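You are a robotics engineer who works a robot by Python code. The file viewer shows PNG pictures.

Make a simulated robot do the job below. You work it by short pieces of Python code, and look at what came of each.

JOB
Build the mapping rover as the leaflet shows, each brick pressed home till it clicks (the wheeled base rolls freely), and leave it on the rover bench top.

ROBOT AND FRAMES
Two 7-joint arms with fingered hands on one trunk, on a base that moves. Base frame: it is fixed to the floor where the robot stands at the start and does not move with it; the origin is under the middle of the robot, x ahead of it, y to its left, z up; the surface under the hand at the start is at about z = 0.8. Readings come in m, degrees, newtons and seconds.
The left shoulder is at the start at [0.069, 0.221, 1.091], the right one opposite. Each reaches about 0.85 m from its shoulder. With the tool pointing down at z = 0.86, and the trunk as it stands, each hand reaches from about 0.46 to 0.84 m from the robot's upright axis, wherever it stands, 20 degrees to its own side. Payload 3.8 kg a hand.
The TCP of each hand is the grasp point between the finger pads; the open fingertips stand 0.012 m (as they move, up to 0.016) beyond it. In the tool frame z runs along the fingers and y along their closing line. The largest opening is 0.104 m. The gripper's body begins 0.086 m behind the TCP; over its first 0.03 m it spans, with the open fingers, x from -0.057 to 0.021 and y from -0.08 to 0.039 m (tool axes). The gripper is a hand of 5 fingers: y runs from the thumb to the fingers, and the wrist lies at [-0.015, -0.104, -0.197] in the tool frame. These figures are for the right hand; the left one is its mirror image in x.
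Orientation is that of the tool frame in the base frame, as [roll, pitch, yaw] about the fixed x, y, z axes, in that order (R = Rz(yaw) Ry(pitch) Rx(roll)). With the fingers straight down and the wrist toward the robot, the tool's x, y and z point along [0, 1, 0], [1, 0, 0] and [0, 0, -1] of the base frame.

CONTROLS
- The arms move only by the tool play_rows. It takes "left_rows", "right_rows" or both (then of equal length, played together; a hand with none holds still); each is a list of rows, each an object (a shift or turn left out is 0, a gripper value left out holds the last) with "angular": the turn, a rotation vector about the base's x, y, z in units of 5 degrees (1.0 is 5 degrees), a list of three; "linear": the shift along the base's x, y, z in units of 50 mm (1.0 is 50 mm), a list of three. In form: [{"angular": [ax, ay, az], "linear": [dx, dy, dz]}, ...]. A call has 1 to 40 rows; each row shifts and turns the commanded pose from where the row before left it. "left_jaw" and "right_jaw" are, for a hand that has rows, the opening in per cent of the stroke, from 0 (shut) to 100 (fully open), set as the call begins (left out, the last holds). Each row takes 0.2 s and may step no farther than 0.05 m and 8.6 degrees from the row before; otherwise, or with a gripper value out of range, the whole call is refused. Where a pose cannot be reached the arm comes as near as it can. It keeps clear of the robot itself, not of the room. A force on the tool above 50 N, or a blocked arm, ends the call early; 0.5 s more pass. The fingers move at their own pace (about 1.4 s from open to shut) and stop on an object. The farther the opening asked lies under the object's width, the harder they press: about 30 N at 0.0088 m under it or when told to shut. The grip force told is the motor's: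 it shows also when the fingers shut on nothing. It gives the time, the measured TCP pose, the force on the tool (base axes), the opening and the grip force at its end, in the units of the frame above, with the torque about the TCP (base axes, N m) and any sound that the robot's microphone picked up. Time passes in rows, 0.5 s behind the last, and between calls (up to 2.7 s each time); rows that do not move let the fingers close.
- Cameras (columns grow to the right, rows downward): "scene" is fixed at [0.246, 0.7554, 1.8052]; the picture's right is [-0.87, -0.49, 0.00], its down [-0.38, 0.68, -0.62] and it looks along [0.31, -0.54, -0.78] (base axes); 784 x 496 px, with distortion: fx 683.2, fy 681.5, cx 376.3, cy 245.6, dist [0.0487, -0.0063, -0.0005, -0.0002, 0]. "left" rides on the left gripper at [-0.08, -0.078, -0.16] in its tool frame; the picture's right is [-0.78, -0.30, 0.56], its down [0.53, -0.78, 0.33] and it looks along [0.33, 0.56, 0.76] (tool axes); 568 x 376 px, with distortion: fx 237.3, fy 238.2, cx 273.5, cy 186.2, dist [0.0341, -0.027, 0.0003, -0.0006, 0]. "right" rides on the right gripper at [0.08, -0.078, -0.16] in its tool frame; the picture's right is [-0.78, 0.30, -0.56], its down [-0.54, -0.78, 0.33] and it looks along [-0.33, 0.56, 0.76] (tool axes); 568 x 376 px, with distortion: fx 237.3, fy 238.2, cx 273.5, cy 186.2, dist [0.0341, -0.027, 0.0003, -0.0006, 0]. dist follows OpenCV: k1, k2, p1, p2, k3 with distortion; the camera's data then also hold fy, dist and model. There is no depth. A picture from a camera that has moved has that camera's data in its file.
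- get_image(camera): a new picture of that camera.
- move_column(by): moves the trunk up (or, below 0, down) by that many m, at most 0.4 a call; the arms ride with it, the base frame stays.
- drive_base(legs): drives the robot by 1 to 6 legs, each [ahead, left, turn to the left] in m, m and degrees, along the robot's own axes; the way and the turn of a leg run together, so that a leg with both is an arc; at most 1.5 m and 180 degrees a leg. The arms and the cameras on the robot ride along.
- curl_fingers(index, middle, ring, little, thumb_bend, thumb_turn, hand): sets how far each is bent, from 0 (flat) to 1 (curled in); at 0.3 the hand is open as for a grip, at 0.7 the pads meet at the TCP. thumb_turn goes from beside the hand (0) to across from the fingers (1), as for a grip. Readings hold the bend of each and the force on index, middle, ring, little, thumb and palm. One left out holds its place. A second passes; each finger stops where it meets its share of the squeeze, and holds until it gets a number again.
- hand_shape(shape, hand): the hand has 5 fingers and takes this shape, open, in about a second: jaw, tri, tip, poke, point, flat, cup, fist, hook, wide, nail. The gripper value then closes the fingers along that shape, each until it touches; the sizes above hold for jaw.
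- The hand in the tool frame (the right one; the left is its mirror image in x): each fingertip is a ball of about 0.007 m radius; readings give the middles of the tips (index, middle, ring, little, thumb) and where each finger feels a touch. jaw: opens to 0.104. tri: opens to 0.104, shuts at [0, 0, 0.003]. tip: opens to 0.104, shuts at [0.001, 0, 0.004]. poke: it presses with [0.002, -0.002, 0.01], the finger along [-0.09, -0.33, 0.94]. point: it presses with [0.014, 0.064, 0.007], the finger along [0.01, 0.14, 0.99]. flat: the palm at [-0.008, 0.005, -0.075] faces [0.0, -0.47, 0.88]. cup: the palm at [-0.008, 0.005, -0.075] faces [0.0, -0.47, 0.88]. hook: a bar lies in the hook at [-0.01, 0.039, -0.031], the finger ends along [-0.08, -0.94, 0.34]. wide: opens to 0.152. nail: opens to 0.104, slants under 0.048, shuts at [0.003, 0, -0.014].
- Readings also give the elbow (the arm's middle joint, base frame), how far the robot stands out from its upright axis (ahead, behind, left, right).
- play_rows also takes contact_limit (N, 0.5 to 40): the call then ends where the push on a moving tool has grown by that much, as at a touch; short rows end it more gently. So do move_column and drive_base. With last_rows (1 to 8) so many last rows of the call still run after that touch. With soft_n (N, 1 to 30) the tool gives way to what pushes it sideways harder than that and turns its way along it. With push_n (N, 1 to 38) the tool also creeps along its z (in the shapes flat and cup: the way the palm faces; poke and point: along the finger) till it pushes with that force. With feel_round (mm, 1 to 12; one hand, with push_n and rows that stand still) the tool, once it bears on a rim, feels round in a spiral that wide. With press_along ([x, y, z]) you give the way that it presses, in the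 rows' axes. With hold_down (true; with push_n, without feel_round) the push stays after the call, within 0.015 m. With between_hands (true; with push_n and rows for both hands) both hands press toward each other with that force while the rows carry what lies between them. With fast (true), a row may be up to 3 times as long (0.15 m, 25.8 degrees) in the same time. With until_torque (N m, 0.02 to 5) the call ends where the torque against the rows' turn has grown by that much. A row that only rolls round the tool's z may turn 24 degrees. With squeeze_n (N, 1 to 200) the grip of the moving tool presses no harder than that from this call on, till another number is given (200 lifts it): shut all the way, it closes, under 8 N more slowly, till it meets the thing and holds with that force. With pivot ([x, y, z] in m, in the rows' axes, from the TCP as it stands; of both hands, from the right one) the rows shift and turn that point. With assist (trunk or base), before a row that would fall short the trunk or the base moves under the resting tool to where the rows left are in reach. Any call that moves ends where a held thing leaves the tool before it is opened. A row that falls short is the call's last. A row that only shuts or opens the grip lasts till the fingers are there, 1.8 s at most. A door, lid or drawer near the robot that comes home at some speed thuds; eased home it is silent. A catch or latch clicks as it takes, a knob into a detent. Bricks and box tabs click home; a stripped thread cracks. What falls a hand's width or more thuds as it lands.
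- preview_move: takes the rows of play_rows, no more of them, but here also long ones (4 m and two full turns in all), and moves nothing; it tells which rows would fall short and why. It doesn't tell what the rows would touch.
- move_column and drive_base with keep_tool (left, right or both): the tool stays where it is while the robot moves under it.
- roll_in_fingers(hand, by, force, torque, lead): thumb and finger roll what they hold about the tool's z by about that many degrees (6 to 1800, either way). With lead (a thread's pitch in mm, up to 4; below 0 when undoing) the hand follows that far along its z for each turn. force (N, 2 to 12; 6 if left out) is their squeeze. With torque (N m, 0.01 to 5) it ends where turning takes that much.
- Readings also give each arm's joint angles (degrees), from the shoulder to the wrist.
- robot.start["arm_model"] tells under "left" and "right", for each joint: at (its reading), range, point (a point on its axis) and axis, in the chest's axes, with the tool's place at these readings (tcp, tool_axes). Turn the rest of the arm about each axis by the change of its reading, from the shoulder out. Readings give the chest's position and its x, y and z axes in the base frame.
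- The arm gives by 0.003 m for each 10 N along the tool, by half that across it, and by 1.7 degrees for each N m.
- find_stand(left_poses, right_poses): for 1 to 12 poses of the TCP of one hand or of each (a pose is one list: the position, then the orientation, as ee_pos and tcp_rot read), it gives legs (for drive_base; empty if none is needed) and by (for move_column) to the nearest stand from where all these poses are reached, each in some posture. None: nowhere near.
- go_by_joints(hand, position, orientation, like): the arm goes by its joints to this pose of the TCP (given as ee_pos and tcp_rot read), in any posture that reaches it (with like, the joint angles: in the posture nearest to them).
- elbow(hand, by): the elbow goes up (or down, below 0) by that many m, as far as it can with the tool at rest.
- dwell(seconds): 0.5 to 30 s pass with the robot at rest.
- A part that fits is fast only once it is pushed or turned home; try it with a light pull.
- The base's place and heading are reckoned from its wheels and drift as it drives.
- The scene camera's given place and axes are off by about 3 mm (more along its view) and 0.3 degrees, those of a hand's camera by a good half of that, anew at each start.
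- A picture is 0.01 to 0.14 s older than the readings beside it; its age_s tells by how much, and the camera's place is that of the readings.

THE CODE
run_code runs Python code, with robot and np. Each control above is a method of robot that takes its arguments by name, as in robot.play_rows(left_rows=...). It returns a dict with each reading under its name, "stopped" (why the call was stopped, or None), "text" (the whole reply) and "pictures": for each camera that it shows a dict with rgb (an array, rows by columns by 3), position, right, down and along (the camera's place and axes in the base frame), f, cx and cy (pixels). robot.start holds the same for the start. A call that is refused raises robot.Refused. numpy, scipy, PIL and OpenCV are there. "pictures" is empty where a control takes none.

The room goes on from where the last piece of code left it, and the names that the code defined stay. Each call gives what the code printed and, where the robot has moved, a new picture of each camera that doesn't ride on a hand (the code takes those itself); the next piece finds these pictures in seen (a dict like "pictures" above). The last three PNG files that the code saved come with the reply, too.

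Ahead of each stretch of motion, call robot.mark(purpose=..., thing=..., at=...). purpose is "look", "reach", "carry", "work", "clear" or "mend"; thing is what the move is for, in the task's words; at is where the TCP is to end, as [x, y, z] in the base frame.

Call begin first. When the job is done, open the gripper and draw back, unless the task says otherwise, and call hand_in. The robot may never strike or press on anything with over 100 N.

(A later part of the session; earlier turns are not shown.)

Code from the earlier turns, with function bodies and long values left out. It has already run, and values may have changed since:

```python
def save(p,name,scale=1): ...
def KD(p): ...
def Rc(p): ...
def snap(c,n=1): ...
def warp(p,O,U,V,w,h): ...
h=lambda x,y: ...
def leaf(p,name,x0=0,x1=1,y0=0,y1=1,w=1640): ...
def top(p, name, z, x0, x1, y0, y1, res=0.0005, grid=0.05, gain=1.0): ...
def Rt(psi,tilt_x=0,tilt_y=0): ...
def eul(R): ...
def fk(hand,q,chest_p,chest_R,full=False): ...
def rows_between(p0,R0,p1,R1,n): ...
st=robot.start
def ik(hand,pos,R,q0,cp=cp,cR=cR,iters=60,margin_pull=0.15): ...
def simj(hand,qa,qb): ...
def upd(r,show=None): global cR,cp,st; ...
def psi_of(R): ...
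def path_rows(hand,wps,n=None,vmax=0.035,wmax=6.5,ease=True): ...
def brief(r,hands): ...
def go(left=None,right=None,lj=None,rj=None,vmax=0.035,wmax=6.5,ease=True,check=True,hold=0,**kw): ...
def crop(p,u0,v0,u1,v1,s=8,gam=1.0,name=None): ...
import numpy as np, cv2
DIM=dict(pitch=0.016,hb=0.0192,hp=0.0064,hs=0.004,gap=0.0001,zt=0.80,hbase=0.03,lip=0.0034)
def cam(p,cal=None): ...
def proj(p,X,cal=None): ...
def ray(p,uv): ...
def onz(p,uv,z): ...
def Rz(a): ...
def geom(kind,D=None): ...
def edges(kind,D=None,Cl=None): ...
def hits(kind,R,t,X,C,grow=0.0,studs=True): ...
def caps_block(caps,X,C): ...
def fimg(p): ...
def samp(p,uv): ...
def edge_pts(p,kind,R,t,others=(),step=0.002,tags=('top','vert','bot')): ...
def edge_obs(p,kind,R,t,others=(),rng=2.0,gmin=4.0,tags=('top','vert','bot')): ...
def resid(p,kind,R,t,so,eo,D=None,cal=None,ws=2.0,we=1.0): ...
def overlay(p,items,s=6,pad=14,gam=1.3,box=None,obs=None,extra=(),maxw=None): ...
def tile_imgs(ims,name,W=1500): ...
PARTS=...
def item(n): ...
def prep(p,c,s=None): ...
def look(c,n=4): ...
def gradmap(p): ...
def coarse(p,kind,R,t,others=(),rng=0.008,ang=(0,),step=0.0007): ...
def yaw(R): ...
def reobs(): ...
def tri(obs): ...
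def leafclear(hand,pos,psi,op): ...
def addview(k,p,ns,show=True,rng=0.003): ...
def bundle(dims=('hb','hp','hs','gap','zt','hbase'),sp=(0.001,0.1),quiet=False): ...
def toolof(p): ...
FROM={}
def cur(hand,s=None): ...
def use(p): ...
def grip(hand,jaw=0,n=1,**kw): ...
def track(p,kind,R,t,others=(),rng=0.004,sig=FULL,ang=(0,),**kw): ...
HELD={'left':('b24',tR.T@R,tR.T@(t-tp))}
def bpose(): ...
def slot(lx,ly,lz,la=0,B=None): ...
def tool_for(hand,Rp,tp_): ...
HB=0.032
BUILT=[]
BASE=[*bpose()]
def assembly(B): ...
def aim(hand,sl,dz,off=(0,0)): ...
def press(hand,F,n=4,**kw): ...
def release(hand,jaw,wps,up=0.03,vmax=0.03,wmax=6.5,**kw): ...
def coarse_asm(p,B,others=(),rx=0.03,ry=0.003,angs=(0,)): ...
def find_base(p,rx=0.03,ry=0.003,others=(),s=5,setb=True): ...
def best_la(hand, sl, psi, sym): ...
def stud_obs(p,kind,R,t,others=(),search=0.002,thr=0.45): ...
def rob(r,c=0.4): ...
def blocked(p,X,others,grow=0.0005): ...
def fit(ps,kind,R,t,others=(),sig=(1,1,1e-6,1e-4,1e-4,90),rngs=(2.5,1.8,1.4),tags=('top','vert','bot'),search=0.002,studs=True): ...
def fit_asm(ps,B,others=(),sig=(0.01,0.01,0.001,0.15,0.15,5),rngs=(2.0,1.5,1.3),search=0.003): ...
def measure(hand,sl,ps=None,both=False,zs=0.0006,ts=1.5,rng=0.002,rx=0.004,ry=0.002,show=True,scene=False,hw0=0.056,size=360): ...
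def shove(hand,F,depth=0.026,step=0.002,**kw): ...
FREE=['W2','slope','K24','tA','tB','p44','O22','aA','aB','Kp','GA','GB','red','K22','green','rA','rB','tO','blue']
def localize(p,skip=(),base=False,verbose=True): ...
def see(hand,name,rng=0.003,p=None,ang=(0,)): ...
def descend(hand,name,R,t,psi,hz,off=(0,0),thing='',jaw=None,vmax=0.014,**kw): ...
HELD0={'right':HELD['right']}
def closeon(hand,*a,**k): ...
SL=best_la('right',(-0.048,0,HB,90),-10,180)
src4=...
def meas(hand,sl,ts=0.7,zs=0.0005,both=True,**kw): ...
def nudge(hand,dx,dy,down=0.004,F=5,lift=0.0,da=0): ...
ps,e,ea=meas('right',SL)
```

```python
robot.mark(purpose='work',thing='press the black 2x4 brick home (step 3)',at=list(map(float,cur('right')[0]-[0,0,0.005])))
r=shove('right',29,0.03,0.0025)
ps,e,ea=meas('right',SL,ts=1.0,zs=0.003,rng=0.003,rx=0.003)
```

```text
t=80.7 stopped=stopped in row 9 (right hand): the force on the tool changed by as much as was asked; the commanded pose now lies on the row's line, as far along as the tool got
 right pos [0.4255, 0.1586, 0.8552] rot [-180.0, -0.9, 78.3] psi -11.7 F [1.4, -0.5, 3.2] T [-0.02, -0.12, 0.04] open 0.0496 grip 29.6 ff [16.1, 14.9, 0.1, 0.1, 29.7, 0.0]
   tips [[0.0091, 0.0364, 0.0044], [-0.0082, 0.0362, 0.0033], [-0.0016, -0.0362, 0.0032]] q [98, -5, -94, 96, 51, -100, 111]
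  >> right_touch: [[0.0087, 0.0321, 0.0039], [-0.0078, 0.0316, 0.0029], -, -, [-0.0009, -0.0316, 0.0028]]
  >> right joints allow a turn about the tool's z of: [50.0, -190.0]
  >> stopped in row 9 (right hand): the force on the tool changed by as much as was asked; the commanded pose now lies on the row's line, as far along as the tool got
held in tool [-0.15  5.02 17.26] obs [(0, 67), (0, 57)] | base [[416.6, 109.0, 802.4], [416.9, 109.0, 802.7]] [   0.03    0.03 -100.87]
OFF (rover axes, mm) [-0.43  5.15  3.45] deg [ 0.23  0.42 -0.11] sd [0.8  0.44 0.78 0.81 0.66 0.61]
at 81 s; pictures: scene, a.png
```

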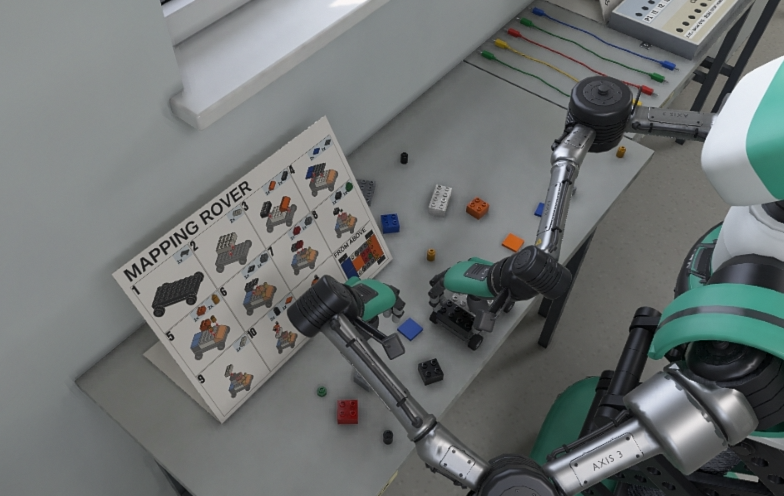

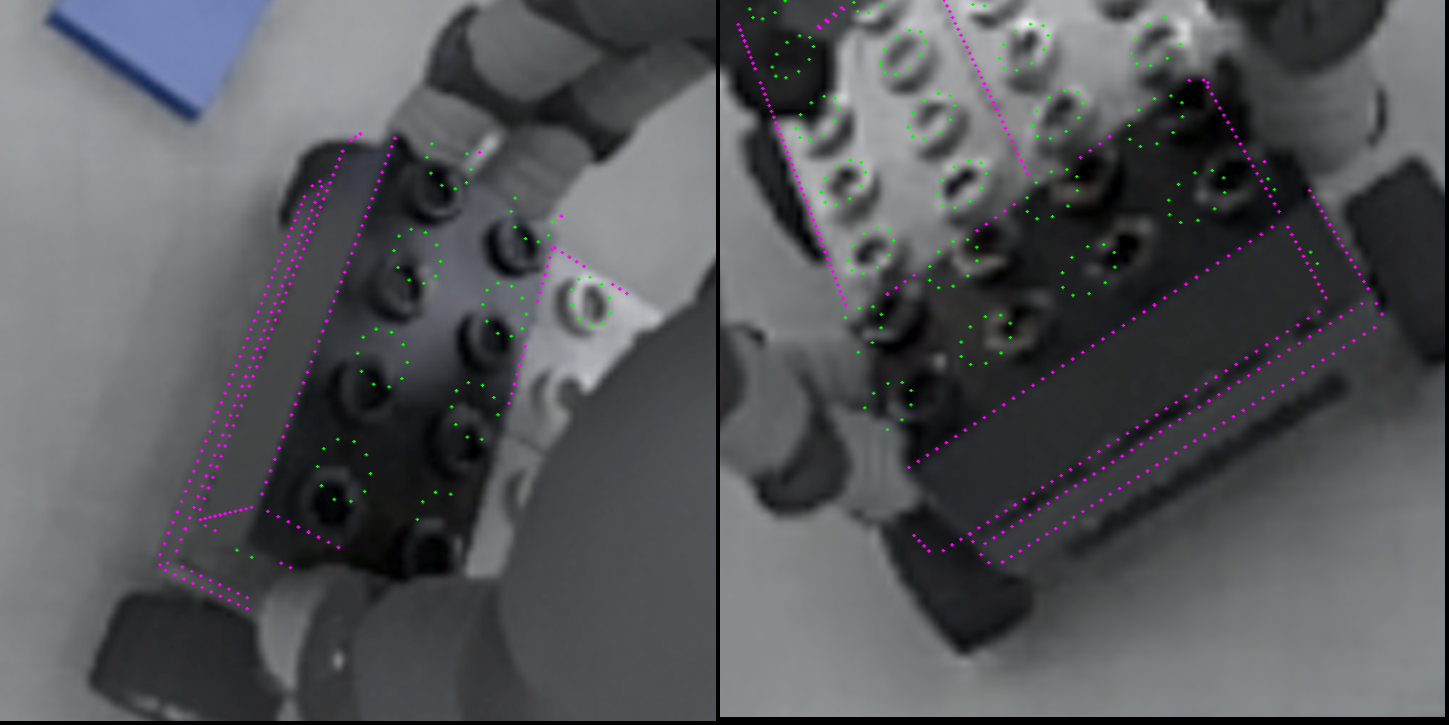

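```python
def from_slot(hand,sl,p,dz):
    Rs,ts=slot(*sl,B=BASE); tp,tR=toolof(p); HELD[hand]=(HELD[hand][0],tR.T@Rs,tR.T@(ts+[0,0,dz]-tp))
from_slot('right',SL,ps[0],0.003)
ps,e,ea=measure('right',SL,ps,ts=1.5,zs=0.003,rng=0,rx=0,bs=0.0008)
```

```text
held in tool [-0.3  -0.16 17.02] obs [(5, 85), (7, 80)] | base [[416.6, 108.5, 802.2], [416.9, 108.9, 802.6]] [   0.02    0.13 -100.93]
OFF (rover axes, mm) [-0.9  -0.19  3.75] deg [-0.28 -0.6  -0.22] sd [0.7  0.31 0.61 0.43 0.44 0.33]
at 81 s; pictures: a.png
```

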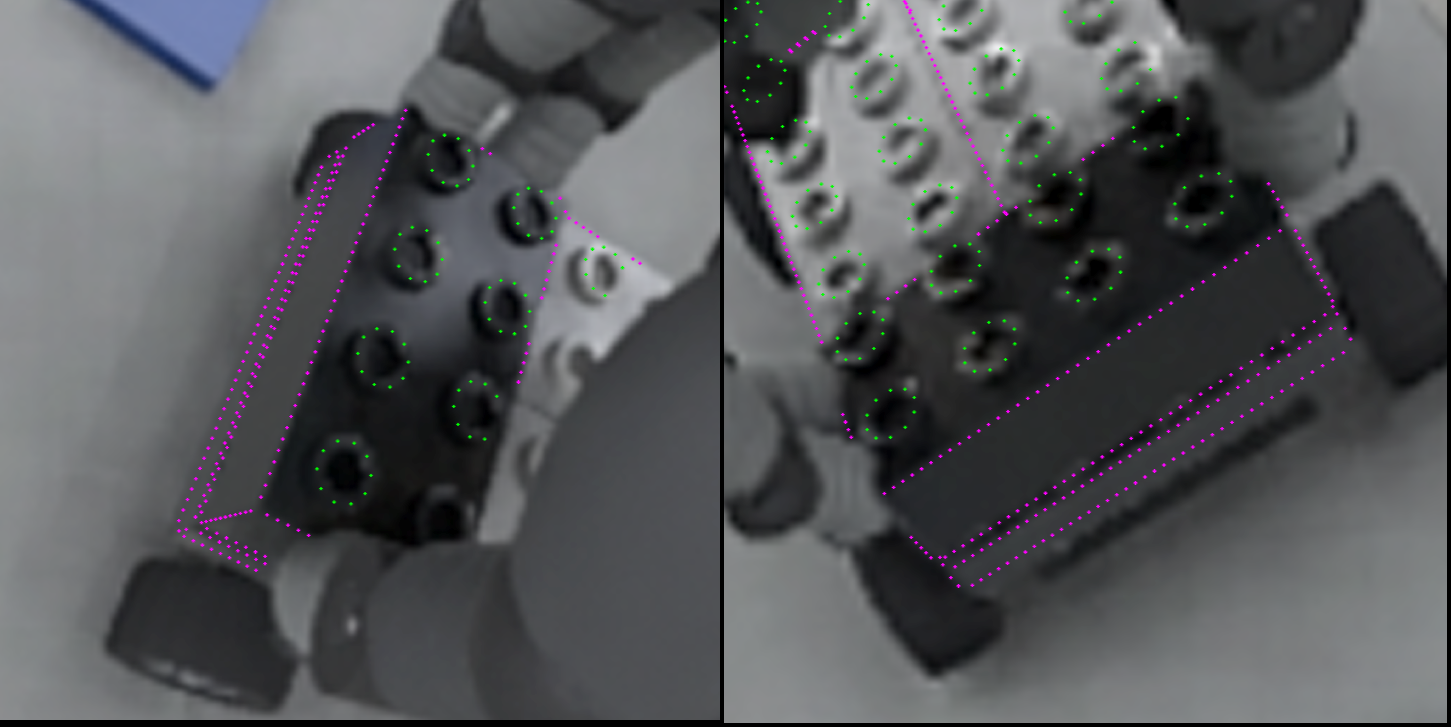

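```python
r=shove('right',32,0.03,0.003)
ps=[look('right'),look('left')]
for q in ps: localize(q,verbose=False)
from_slot('right',SL,ps[0],0.0 if 'click' in r['text'] else 0.003)
ps,e,ea=measure('right',SL,ps,ts=1.5,zs=0.005,rng=0,rx=0.003,bs=0.0008)
```

```text
t=83.4 stopped=None
 right pos [0.4258, 0.1572, 0.8384] rot [-179.6, -1.2, 78.2] psi -11.8 F [0.7, 0.6, 31.4] T [0.05, 0.37, -0.04] open 0.0495 grip 30.3 ff [15.8, 15.7, 0.1, 0.0, 47.2, 0.0]
   tips [[0.0087, 0.0349, 0.0038], [-0.0082, 0.0362, 0.0033], [-0.0016, -0.0362, 0.0032]] q [94, -5, -93, 95, 47, -101, 110]
  >> right_touch: [[0.0089, 0.031, 0.0041], [-0.0084, 0.0319, 0.0037], -, -, [-0.0016, -0.0348, 0.0053]]
  >> right joints allow a turn about the tool's z of: [50.0, -190.0]
  >> heard: click
held in tool [-0.74  0.    5.18] obs [(5, 86), (6, 93)] | base [[416.3, 109.1, 802.0], [416.5, 109.0, 801.8]] [   0.03    0.12 -100.93]
OFF (rover axes, mm) [ 0.51 -0.02 -0.24] deg [ 0.19 -0.3   0.05] sd [0.81 0.29 0.74 0.42 0.47 0.35]
at 83 s; pictures: scene, a.png
```

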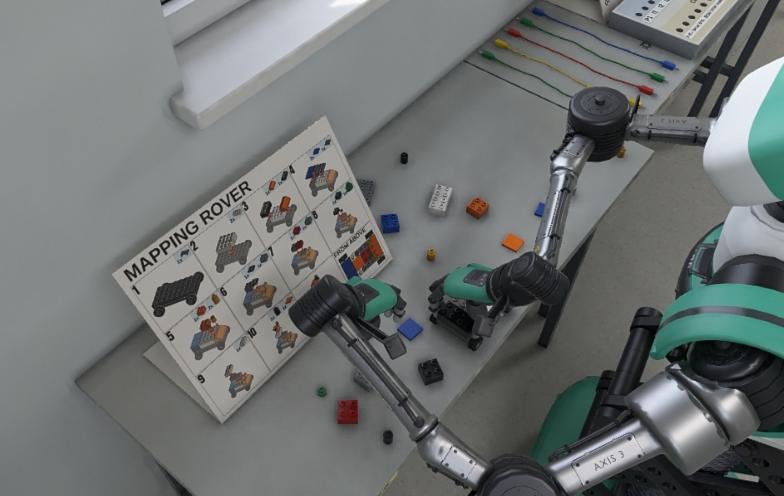

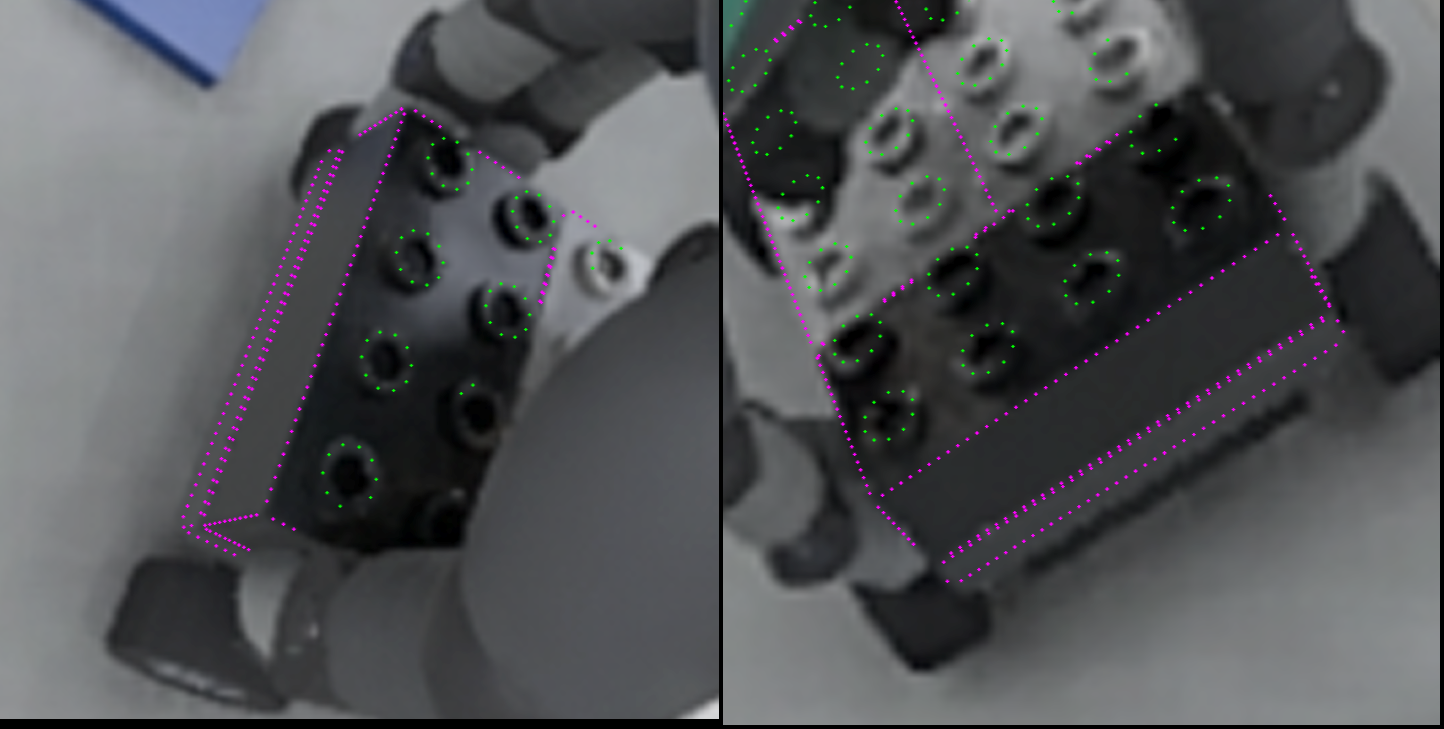

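```python
BUILT.append(('K24','b24',-0.048,0,HB,90))
kd,R,t=item('tB')
robot.mark(purpose='clear',thing='black 2x4 brick, now on the base',at=[float(t[0]),float(t[1]),0.855])
r=press('right',1.5,4)
FROM.clear()
r=release('right',75,[([0.43,0.08,0.90],0),([0.44,-0.07,0.895],50),([t[0]+0.008,t[1]+0.012,0.868],88),([t[0],t[1],0.85],yaw(R)+90)],up=0.045,vmax=0.038,wmax=7.5)
p,R,t,im=see('right','tB')
tile_imgs([im,find_base(look('scene'),0.02),find_base(look('left'),0.003)],'a.png',1800)
```

```text
t=84.4 stopped=None
 right pos [0.4251, 0.1564, 0.8397] rot [-179.7, -0.5, 78.1] psi -11.9 F [0.5, -0.1, 1.0] T [-0.03, -0.09, -0.03] open 0.0493 grip 29.8 ff [15.5, 14.1, 0.1, 0.0, 29.5, 0.0]
   tips [[0.0094, 0.0354, 0.0037], [-0.0082, 0.0362, 0.0033], [-0.0016, -0.0362, 0.0032]] q [94, -5, -93, 96, 48, -102, 110]
  >> left_mean force: [-0.25, 0.04, -0.05]
  >> right_mean force: [0.63, -0.08, 10.7]
  >> right_touch: [[0.0099, 0.0309, 0.0044], [-0.0078, 0.0323, 0.0026], -, -, [-0.0011, -0.0317, 0.0024]]
  >> right joints allow a turn about the tool's z of: [50.0, -190.0]
t=90.2 stopped=None
 right pos [0.3928, -0.1804, 0.8493] rot [-179.5, -0.2, -177.2] psi 92.8 F [0.0, 0.2, 0.3] T [0.0, 0.01, -0.02] open 0.078 grip 0.0 ff [0.0, 0.0, 0.1, 0.1, 0.0, 0.0]
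   tips [[0.0095, 0.0466, 0.0048], [-0.0094, 0.0464, 0.0041], [0.0008, -0.0476, 0.0024]] q [90, 76, -85, 122, 113, -62, -55]
  >> right joints allow a turn about the tool's z of: [60.0, -150.0]
loc ['GB'] [ 0.55 -0.06 -0.12 -0.   -0.04 -0.  ] sd [0.42 0.37 0.67]
tB shift [-0.2 -0. ] 0.1 (0.09, [0], [87]) in tool [ 0.8  1.8 48.5] psi 92.7
scene base [416.2 107.6 802. ] [   0.04    0.01 -100.8 ] (0.06, 0, 450) moved [ 1.5  0.1 -0. ]
left base [415.7 109.7 800.9] [  -0.06    0.08 -100.76] (0.12, 28, 241) moved [-1.9 -0.9 -1.1]
at 90 s; pictures: scene, a.png
```

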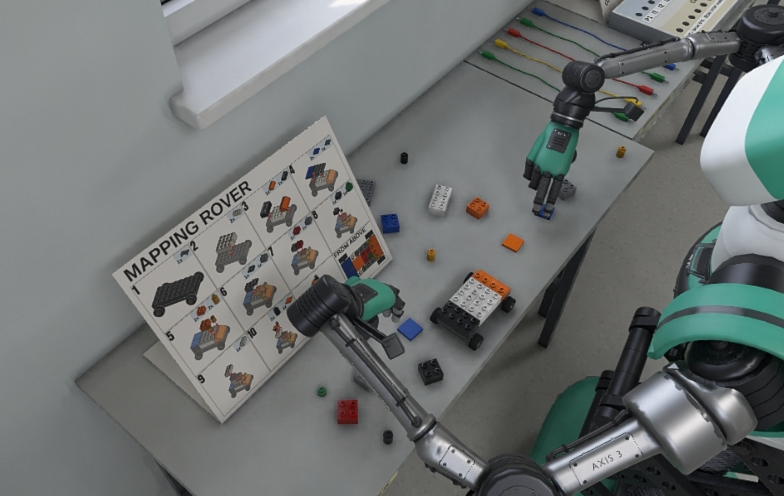

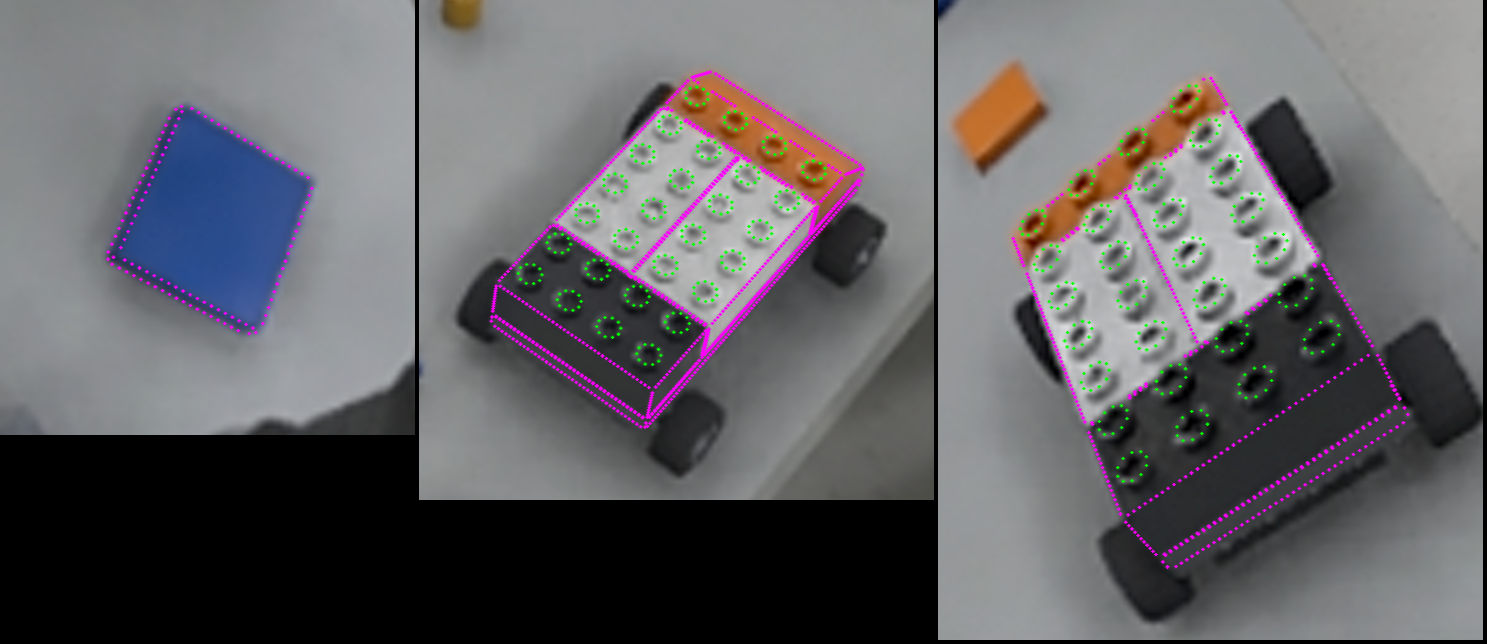

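```python
kd,R,t=item('tA'); FROM.pop('left',None)
robot.mark(purpose='reach',thing='blue 2x2 tile (step 4)',at=[float(t[0]),float(t[1]),DIM['zt']+0.011])
r=go(left=[([0.505,0.225,0.885],-45),([t[0]+0.001,t[1]+0.004,0.852],Rt(-17,-1)),([t[0],t[1],0.826],Rt(yaw(R),-1))],lj=45,vmax=0.022,wmax=7.5,hold=1)
p,R,t,im=see('left','tA'); tile_imgs([im],'a.png')
```

```text
t=93.9 stopped=None
 left pos [0.4964, 0.1884, 0.8238] rot [179.0, -0.2, 74.7] psi -15.3 F [0.0, -0.7, 0.0] T [-0.01, -0.01, -0.01] open 0.0465 grip 0.1 ff [0.1, 0.1, 0.1, 0.1, 0.1, 0.1]
   tips [[-0.0086, 0.0298, 0.0044], [0.0091, 0.0301, 0.0043], [-0.0006, -0.0302, 0.0031]] q [40, 58, -35, 126, 44, -72, 36]
  >> left joints allow a turn about the tool's z of: [210.0, -60.0]
loc ['GA', 'red', 'K22', 'blue'] [ 0.05  0.16  0.32  0.09  0.   -0.04] sd [0.29 0.3  0.31]
tA shift [0.1 0.1] -0.1 (0.09, [0], [68]) in tool [ 0.9 -0.9 22.2] psi -15.4
at 94 s; pictures: scene, a.png
```

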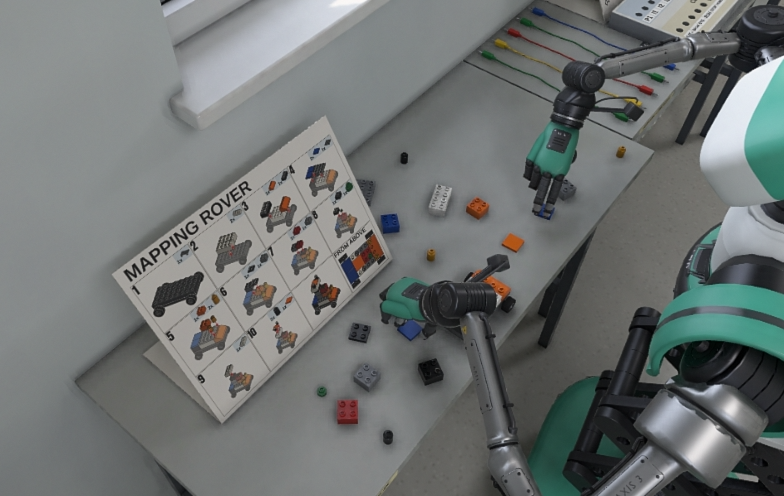

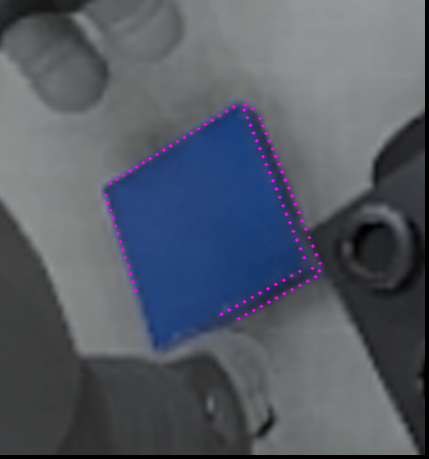

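```python
Rg=Rt(yaw(R),-1)
r=go(left=[(t+[0,0,0.016],Rg),(t+[0,0,0.006],Rg)],vmax=0.003,contact_limit=3,ease=False)
p,R,t,im=see('left','tA')
p,im2=closeon('left','tA',R,t,ts=2,squeeze_n=14,push_n=4,n=3)
tile_imgs([im,im2,crop(p,230,160,340,300,5,1.3)],'a.png',1800)
```

```text
t=95.7 stopped=stopped in row 6 (left hand): the force on the tool changed by as much as was asked; the commanded pose now lies on the row's line, as far along as the tool got
 left pos [0.4939, 0.1906, 0.8121] rot [179.1, 0.0, 74.1] psi -15.9 F [0.5, -0.5, 0.6] T [0.02, 0.04, 0.01] open 0.0468 grip 0.1 ff [0.1, 0.0, 0.0, 0.0, 0.9, 0.0]
   tips [[-0.0086, 0.0298, 0.0044], [0.0091, 0.0301, 0.0043], [-0.0006, -0.0302, 0.0031]] q [38, 59, -36, 125, 43, -70, 35]
  >> left_touch: [-, -, -, -, [-0.0042, -0.0356, 0.0127]]
  >> left joints allow a turn about the tool's z of: [210.0, -60.0]
  >> stopped in row 6 (left hand): the force on the tool changed by as much as was asked; the commanded pose now lies on the row's line, as far along as the tool got
loc ['GA'] [-0.4   0.66  0.47  0.07  0.01  0.05] sd [0.53 0.63 0.59]
tA shift [ 0.1 -0.1] -0.1 (0.1, [0], [78]) in tool [-0.7 -0.4 10.7] psi -15.9
t=98.1 stopped=None
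 left pos [0.4937, 0.1909, 0.8146] rot [179.0, -0.1, 74.1] psi -15.9 F [-0.4, -0.6, 4.4] T [0.02, -0.01, 0.02] open 0.0233 grip 4.9 ff [2.0, 2.3, 0.1, 0.0, 4.6, 0.0]
   tips [[-0.0092, 0.0171, 0.0043], [0.0088, 0.0158, 0.0038], [0.0002, -0.0221, 0.0034]] q [38, 59, -36, 126, 43, -70, 35]
  >> left_mean force: [-0.39, -0.03, 5.19]
  >> left_touch: [[-0.0093, 0.013, 0.0084], [0.0093, 0.0129, 0.0082], -, -, [-0.0001, -0.0182, 0.0066]]
  >> right_mean force: [-0.03, -0.21, 0.19]
  >> left joints allow a turn about the tool's z of: [210.0, -60.0]
loc ['GA', 'K22'] [-0.54 -0.05  0.16  0.02  0.02  0.06] sd [0.34 0.37 0.51]
in tool [-0.8 -2.8 12.3] part [  0.27  -0.23 -16.48] z 0.0 (0.07, [0], [45])
at 98 s; pictures: scene, a.png
```

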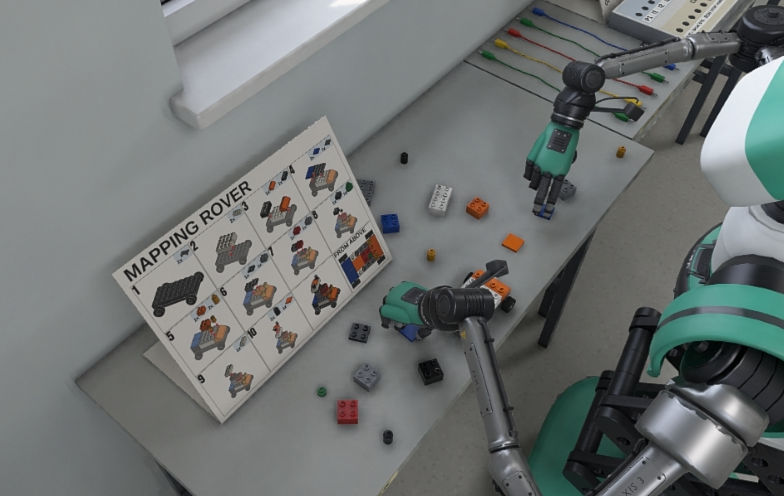

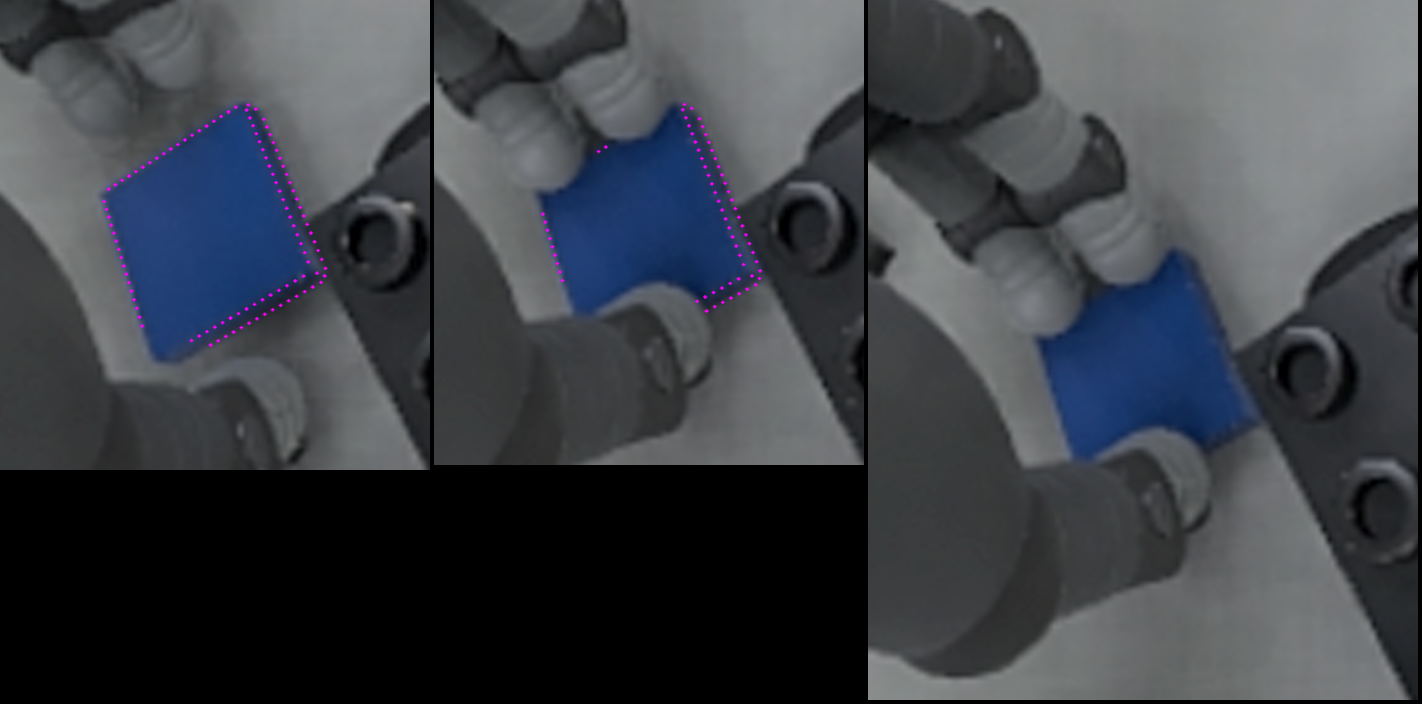

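```python
PARTS['tA'][1:]=[t[0],t[1],yaw(R)]
robot.mark(purpose='mend',thing='blue 2x2 tile: grip anew with the nails',at=[float(t[0]),float(t[1]),0.83])
r=upd(robot.play_rows(left_rows=[{'linear':[0,0,0.06]},{'linear':[0,0,0.16]},{'linear':[0,0,0.14]}],left_jaw=45)); brief(r,['left'])
r=upd(robot.hand_shape(shape='nail',hand='left')); brief(r,['left']); print(st['left_fingertips'],st['left_bend'])
r=grip('left',42,squeeze_n=200); print(st['left_fingertips'],st['left_bend'])
FREE.append('tA')
p,R,t,im=see('left','tA',rng=0.005); tile_imgs([im,crop(p,200,130,340,320,4,1.3)],'a.png')
```

```text
t=99.1 stopped=None
 left pos [0.4948, 0.1907, 0.829] rot [179.1, -0.1, 74.2] psi -15.8 F [-0.4, -0.6, -0.4] T [-0.01, -0.02, 0.03] open 0.0442 grip 0.2 ff [0.0, 0.1, 0.0, 0.0, 0.0, 0.0]
   tips [[-0.0083, 0.03, 0.0033], [0.0089, 0.0304, 0.0036], [-0.0003, -0.031, 0.0029]] q [40, 59, -35, 126, 45, -72, 35]
  >> left joints allow a turn about the tool's z of: [210.0, -60.0]
t=100.0 stopped=None
 left pos [0.4947, 0.1904, 0.8288] rot [179.1, 0.0, 74.1] psi -15.9 F [0.0, -0.6, -0.3] T [0.02, 0.02, -0.02] open 0.0983 grip 0.2 ff [0.1, 0.0, 0.1, 0.1, 0.0, 0.1]
   tips [[-0.0004, 0.0594, 0.0026], [0.0085, -0.0037, -0.042], [0.0, -0.0592, 0.0023]] q [40, 59, -35, 126, 45, -72, 35]
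[[-0.0004, 0.0594, 0.0026], [0.0085, -0.0037, -0.042], [0.0249, -0.0073, -0.0561], [0.0366, -0.0081, -0.062], [0.0, -0.0592, 0.0023]] [0.3, 0.9, 0.95, 0.97, 0.34, 0.98]
t=101.9 stopped=None
 left pos [0.4947, 0.1905, 0.8287] rot [179.1, 0.0, 74.1] psi -15.9 F [-1.5, -0.5, 1.0] T [0.0, -0.01, 0.01] open 0.0437 grip 0.1 ff [0.1, 0.0, 0.0, 0.0, 0.1, 0.1]
   tips [[-0.0002, 0.0287, -0.0147], [0.0084, -0.0038, -0.0468], [-0.0009, -0.0291, -0.0151]] q [40, 59, -35, 126, 45, -72, 35]
  >> left_mean force: [0.08, 0.03, -0.06]
  >> right_mean force: [0.03, 0.08, -0.02]
  >> left joints allow a turn about the tool's z of: [210.0, -60.0]
[[-0.0002, 0.0287, -0.0147], [0.0084, -0.0038, -0.0468], [0.0251, -0.007, -0.0549], [0.0359, -0.0082, -0.0621], [-0.0009, -0.0291, -0.0151]] [0.63, 0.93, 0.95, 0.96, 0.41, 1.0]
loc ['GA', 'red', 'K22', 'blue'] [-0.29 -0.25 -0.51  0.03  0.09 -0.02] sd [0.29 0.28 0.31]
tA shift [-2.7  1.1] -0.0 (0.07, [0], [76]) in tool [-0.8 -3.5 27.7] psi -15.9
at 102 s; pictures: scene, a.png
```

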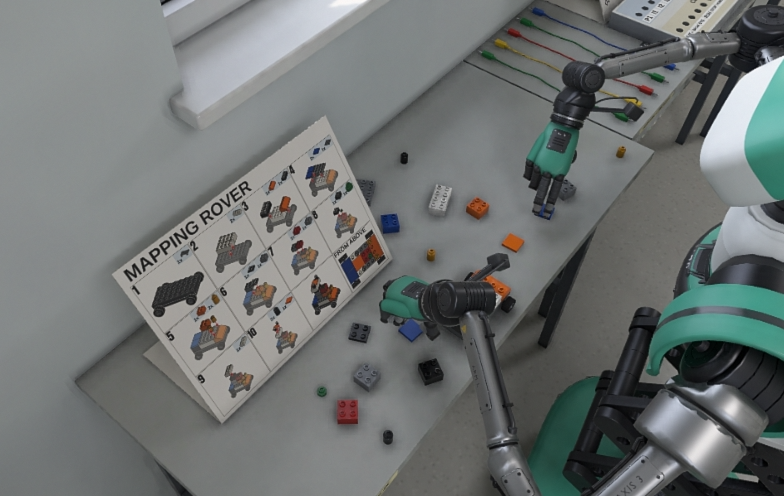

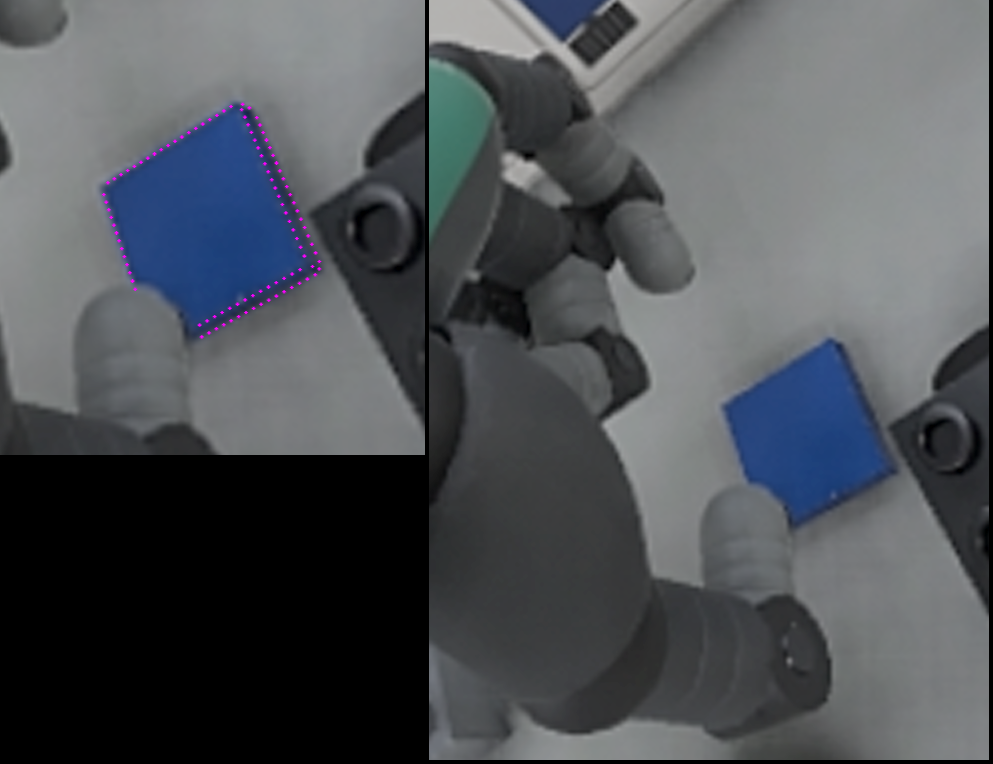

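```python
PARTS['tA'][1:]=[t[0],t[1],yaw(R)]
Rg=Rt(yaw(R))
robot.mark(purpose='reach',thing='blue 2x2 tile (step 4)',at=[float(t[0]),float(t[1]),0.797])
r=go(left=[(t+[0,0,0.012],Rg),(t+[0,0,-0.012],Rg)],vmax=0.004,contact_limit=3,ease=False)
p,R,t,im=see('left','tA')
tile_imgs([im,crop(p,200,130,340,320,4,1.3)],'a.png',1800)
```

```text
t=104.8 stopped=stopped in row 11 (left hand): the force on the tool changed by as much as was asked; the commanded pose now lies on the row's line, as far along as the tool got
 left pos [0.4904, 0.1903, 0.792] rot [179.8, -0.1, 74.6] psi -15.4 F [0.1, -0.3, 1.9] T [0.01, -0.01, 0.0] open 0.0444 grip 0.1 ff [0.7, 0.1, 0.0, 0.0, 0.4, 0.1]
   tips [[-0.0002, 0.0287, -0.0147], [0.0084, -0.0038, -0.0468], [-0.0012, -0.0293, -0.0146]] q [36, 58, -37, 125, 41, -68, 36]
  >> left_touch: [[-0.0054, 0.0266, -0.0066], -, -, -, [0.0011, -0.0248, -0.0067]]
  >> left joints allow a turn about the tool's z of: [210.0, -60.0]
  >> stopped in row 11 (left hand): the force on the tool changed by as much as was asked; the commanded pose now lies on the row's line, as far along as the tool got
localize: nothing
tA shift [ 1.8 -0.2] 1.7 (0.12, [0], [51]) in tool [-0.1  0.6 -7.8] psi -15.4
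at 105 s; pictures: scene, a.png
```

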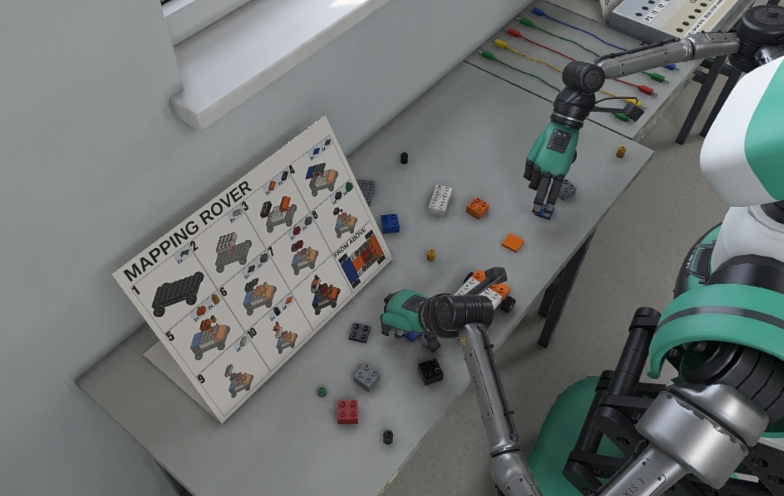

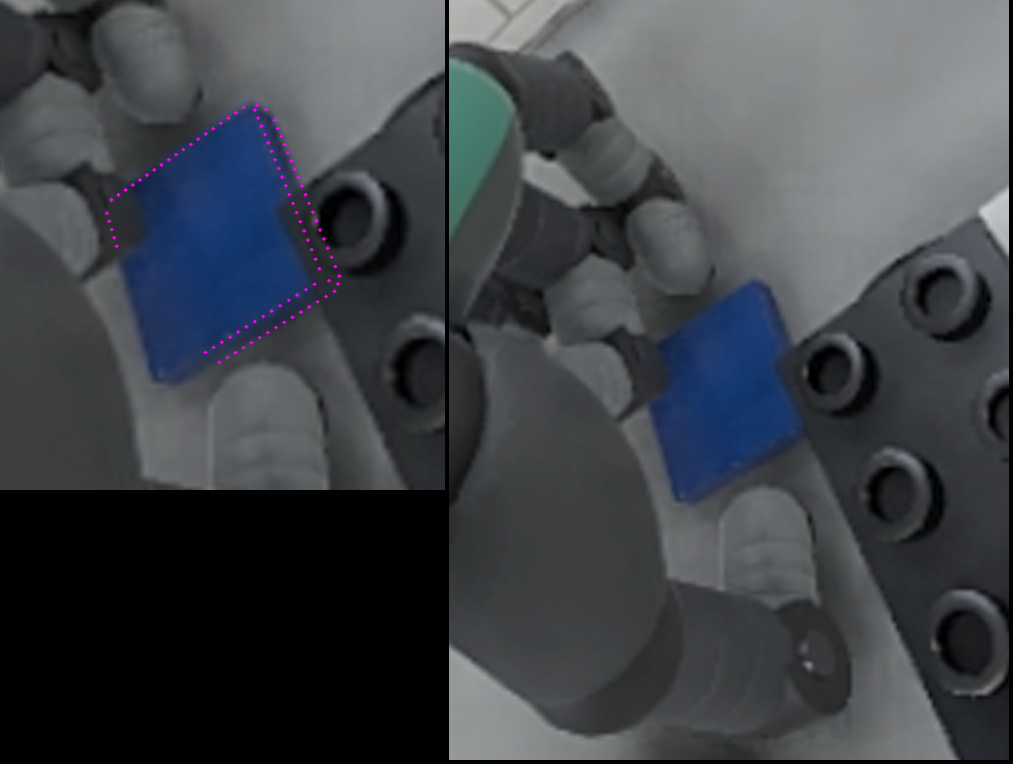

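```python
r=grip('left',0,n=3,squeeze_n=8,push_n=3)
p=look('left'); tile_imgs([crop(p,200,130,340,320,5,1.3)],'a.png',1800)
```

```text
t=106.9 stopped=None
 left pos [0.49, 0.1908, 0.7941] rot [179.8, -0.1, 74.6] psi -15.4 F [-1.0, -0.5, 3.2] T [-0.01, 0.06, -0.01] open 0.0271 grip 7.7 ff [8.3, 0.0, 0.0, 0.1, 8.6, 0.1]
   tips [[-0.0021, 0.0199, -0.014], [0.0095, -0.0027, -0.0554], [-0.0016, -0.0223, -0.0152]] q [36, 58, -36, 125, 41, -68, 36]
  >> left_mean force: [-0.9, 0.37, 2.85]
  >> left_touch: [[0.0002, 0.0149, -0.0099], -, -, -, [-0.0005, -0.0171, -0.0099]]
  >> right_mean force: [0.05, -0.01, 0.18]
  >> left joints allow a turn about the tool's z of: [210.0, -60.0]
at 107 s; pictures: scene, a.png
```

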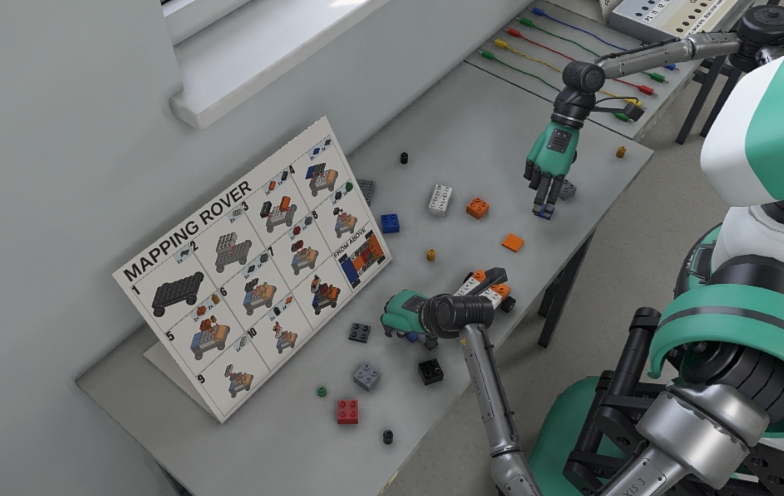

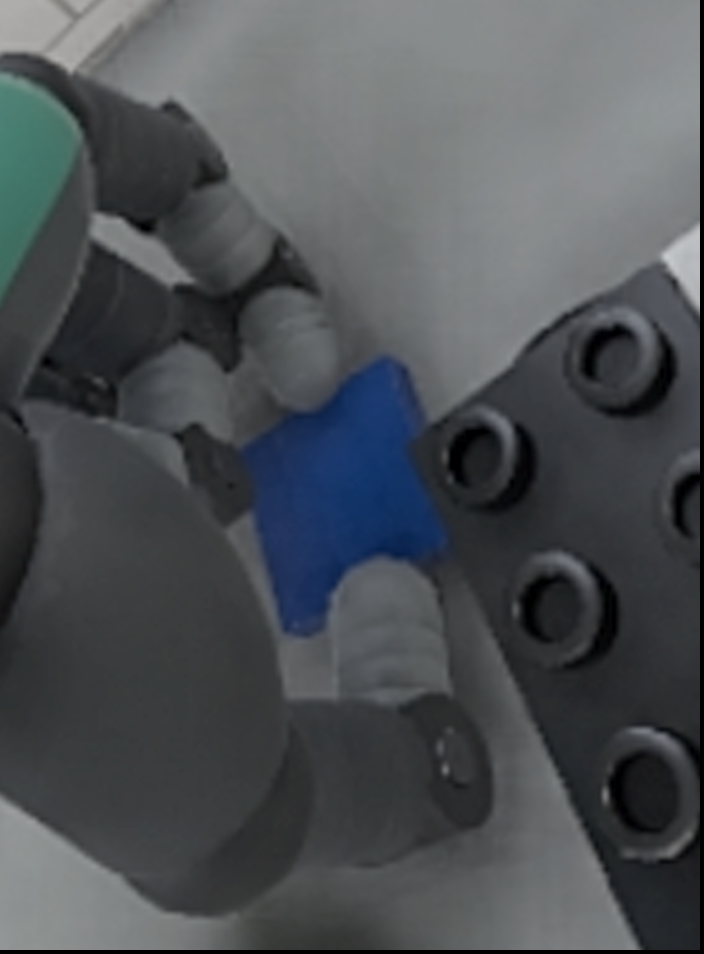

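```python
Rt_,tt,O,q=track(p,'t22',R,t,others=assembly(BASE),sig=None); tp,tR=toolof(p); print(np.round(tR.T@(tt-tp)*1e3,1),yaw(Rt_),q)
HELD['left']=HELD0['left']=('t22',tR.T@Rt_,np.array([-0.0003,-0.0011,-0.007])); FREE.remove('tA')
H1=HB+0.0192
SL=best_la('left',(-0.048,0.016,H1,0),-10,90); print(SL)
use(p); pos,Rtool=aim('left',SL,0.013); p0,R0=cur('left'); print(pos,eul(Rtool))
robot.mark(purpose='carry',thing='blue tile onto the black brick (step 4)',at=list(map(float,aim('left',SL,0.003)[0])))
rows=[{'linear':[0,0,0.16]}]*3
FROM['left']=(st['t'],(p0+[0,0,0.024],R0))
rows+=path_rows('left',[(np.r_[p0[:2],0.862],R0),(pos+[0.015,0.01,0.014],Rtool),(pos,Rtool)],None,0.018)+[{'linear':[0,0,0]}]
print(robot.preview_move(left_rows=rows)['text'][:200])
r=upd(robot.play_rows(left_rows=rows)); brief(r,['left'])
ps,e,ea=meas('left',SL,ts=6,zs=0.001,both=True,hw0=0.04)
```

```text
[-0.2 -0.5 -8.1] -15.6382890100156 (0.14, [0], [30])
(-0.048, 0.016, 0.051199999999999996, 90)
[0.44154871 0.15385465 0.85816437] [179.86803839  -0.15029859  79.44234164]
every row is in reach
left fingertips at the last pose, as now bent (base frame): [[0.459, 0.148, 0.871], [0.438, 0.163, 0.913], [0.437, 0.178, 0.92], [0.438, 0.19, 0.925], [0.417, 0.156, 0.872]]
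t=109.8 stopped=None
 left pos [0.4404, 0.1518, 0.856] rot [179.9, 0.3, 79.5] psi -10.5 F [-0.3, 0.6, 0.4] T [0.0, 0.0, 0.01] open 0.0267 grip 8.3 ff [6.6, 0.0, 0.0, 0.0, 6.7, 0.1]
   tips [[-0.0021, 0.0199, -0.014], [0.0093, -0.0024, -0.0582], [-0.0016, -0.0223, -0.0152]] q [41, 56, -36, 139, 40, -86, 49]
  >> left_touch: [[0.0001, 0.0149, -0.0108], -, -, -, [0.0005, -0.017, -0.0082]]
  >> left joints allow a turn about the tool's z of: [230.0, -100.0]
held in tool [ 0.26 -0.53 -7.35] obs [(0, 39), (0, 46)] | base [[416.2, 107.9, 802.0], [415.1, 106.6, 802.8]] [  -0.06   -0.13 -100.7 ]
OFF (rover axes, mm) [-0.77 -0.45 11.68] deg [-0.22  6.73  0.41] sd [0.2  0.28 0.33 1.49 1.04 0.78]
at 110 s; pictures: scene, a.png
```

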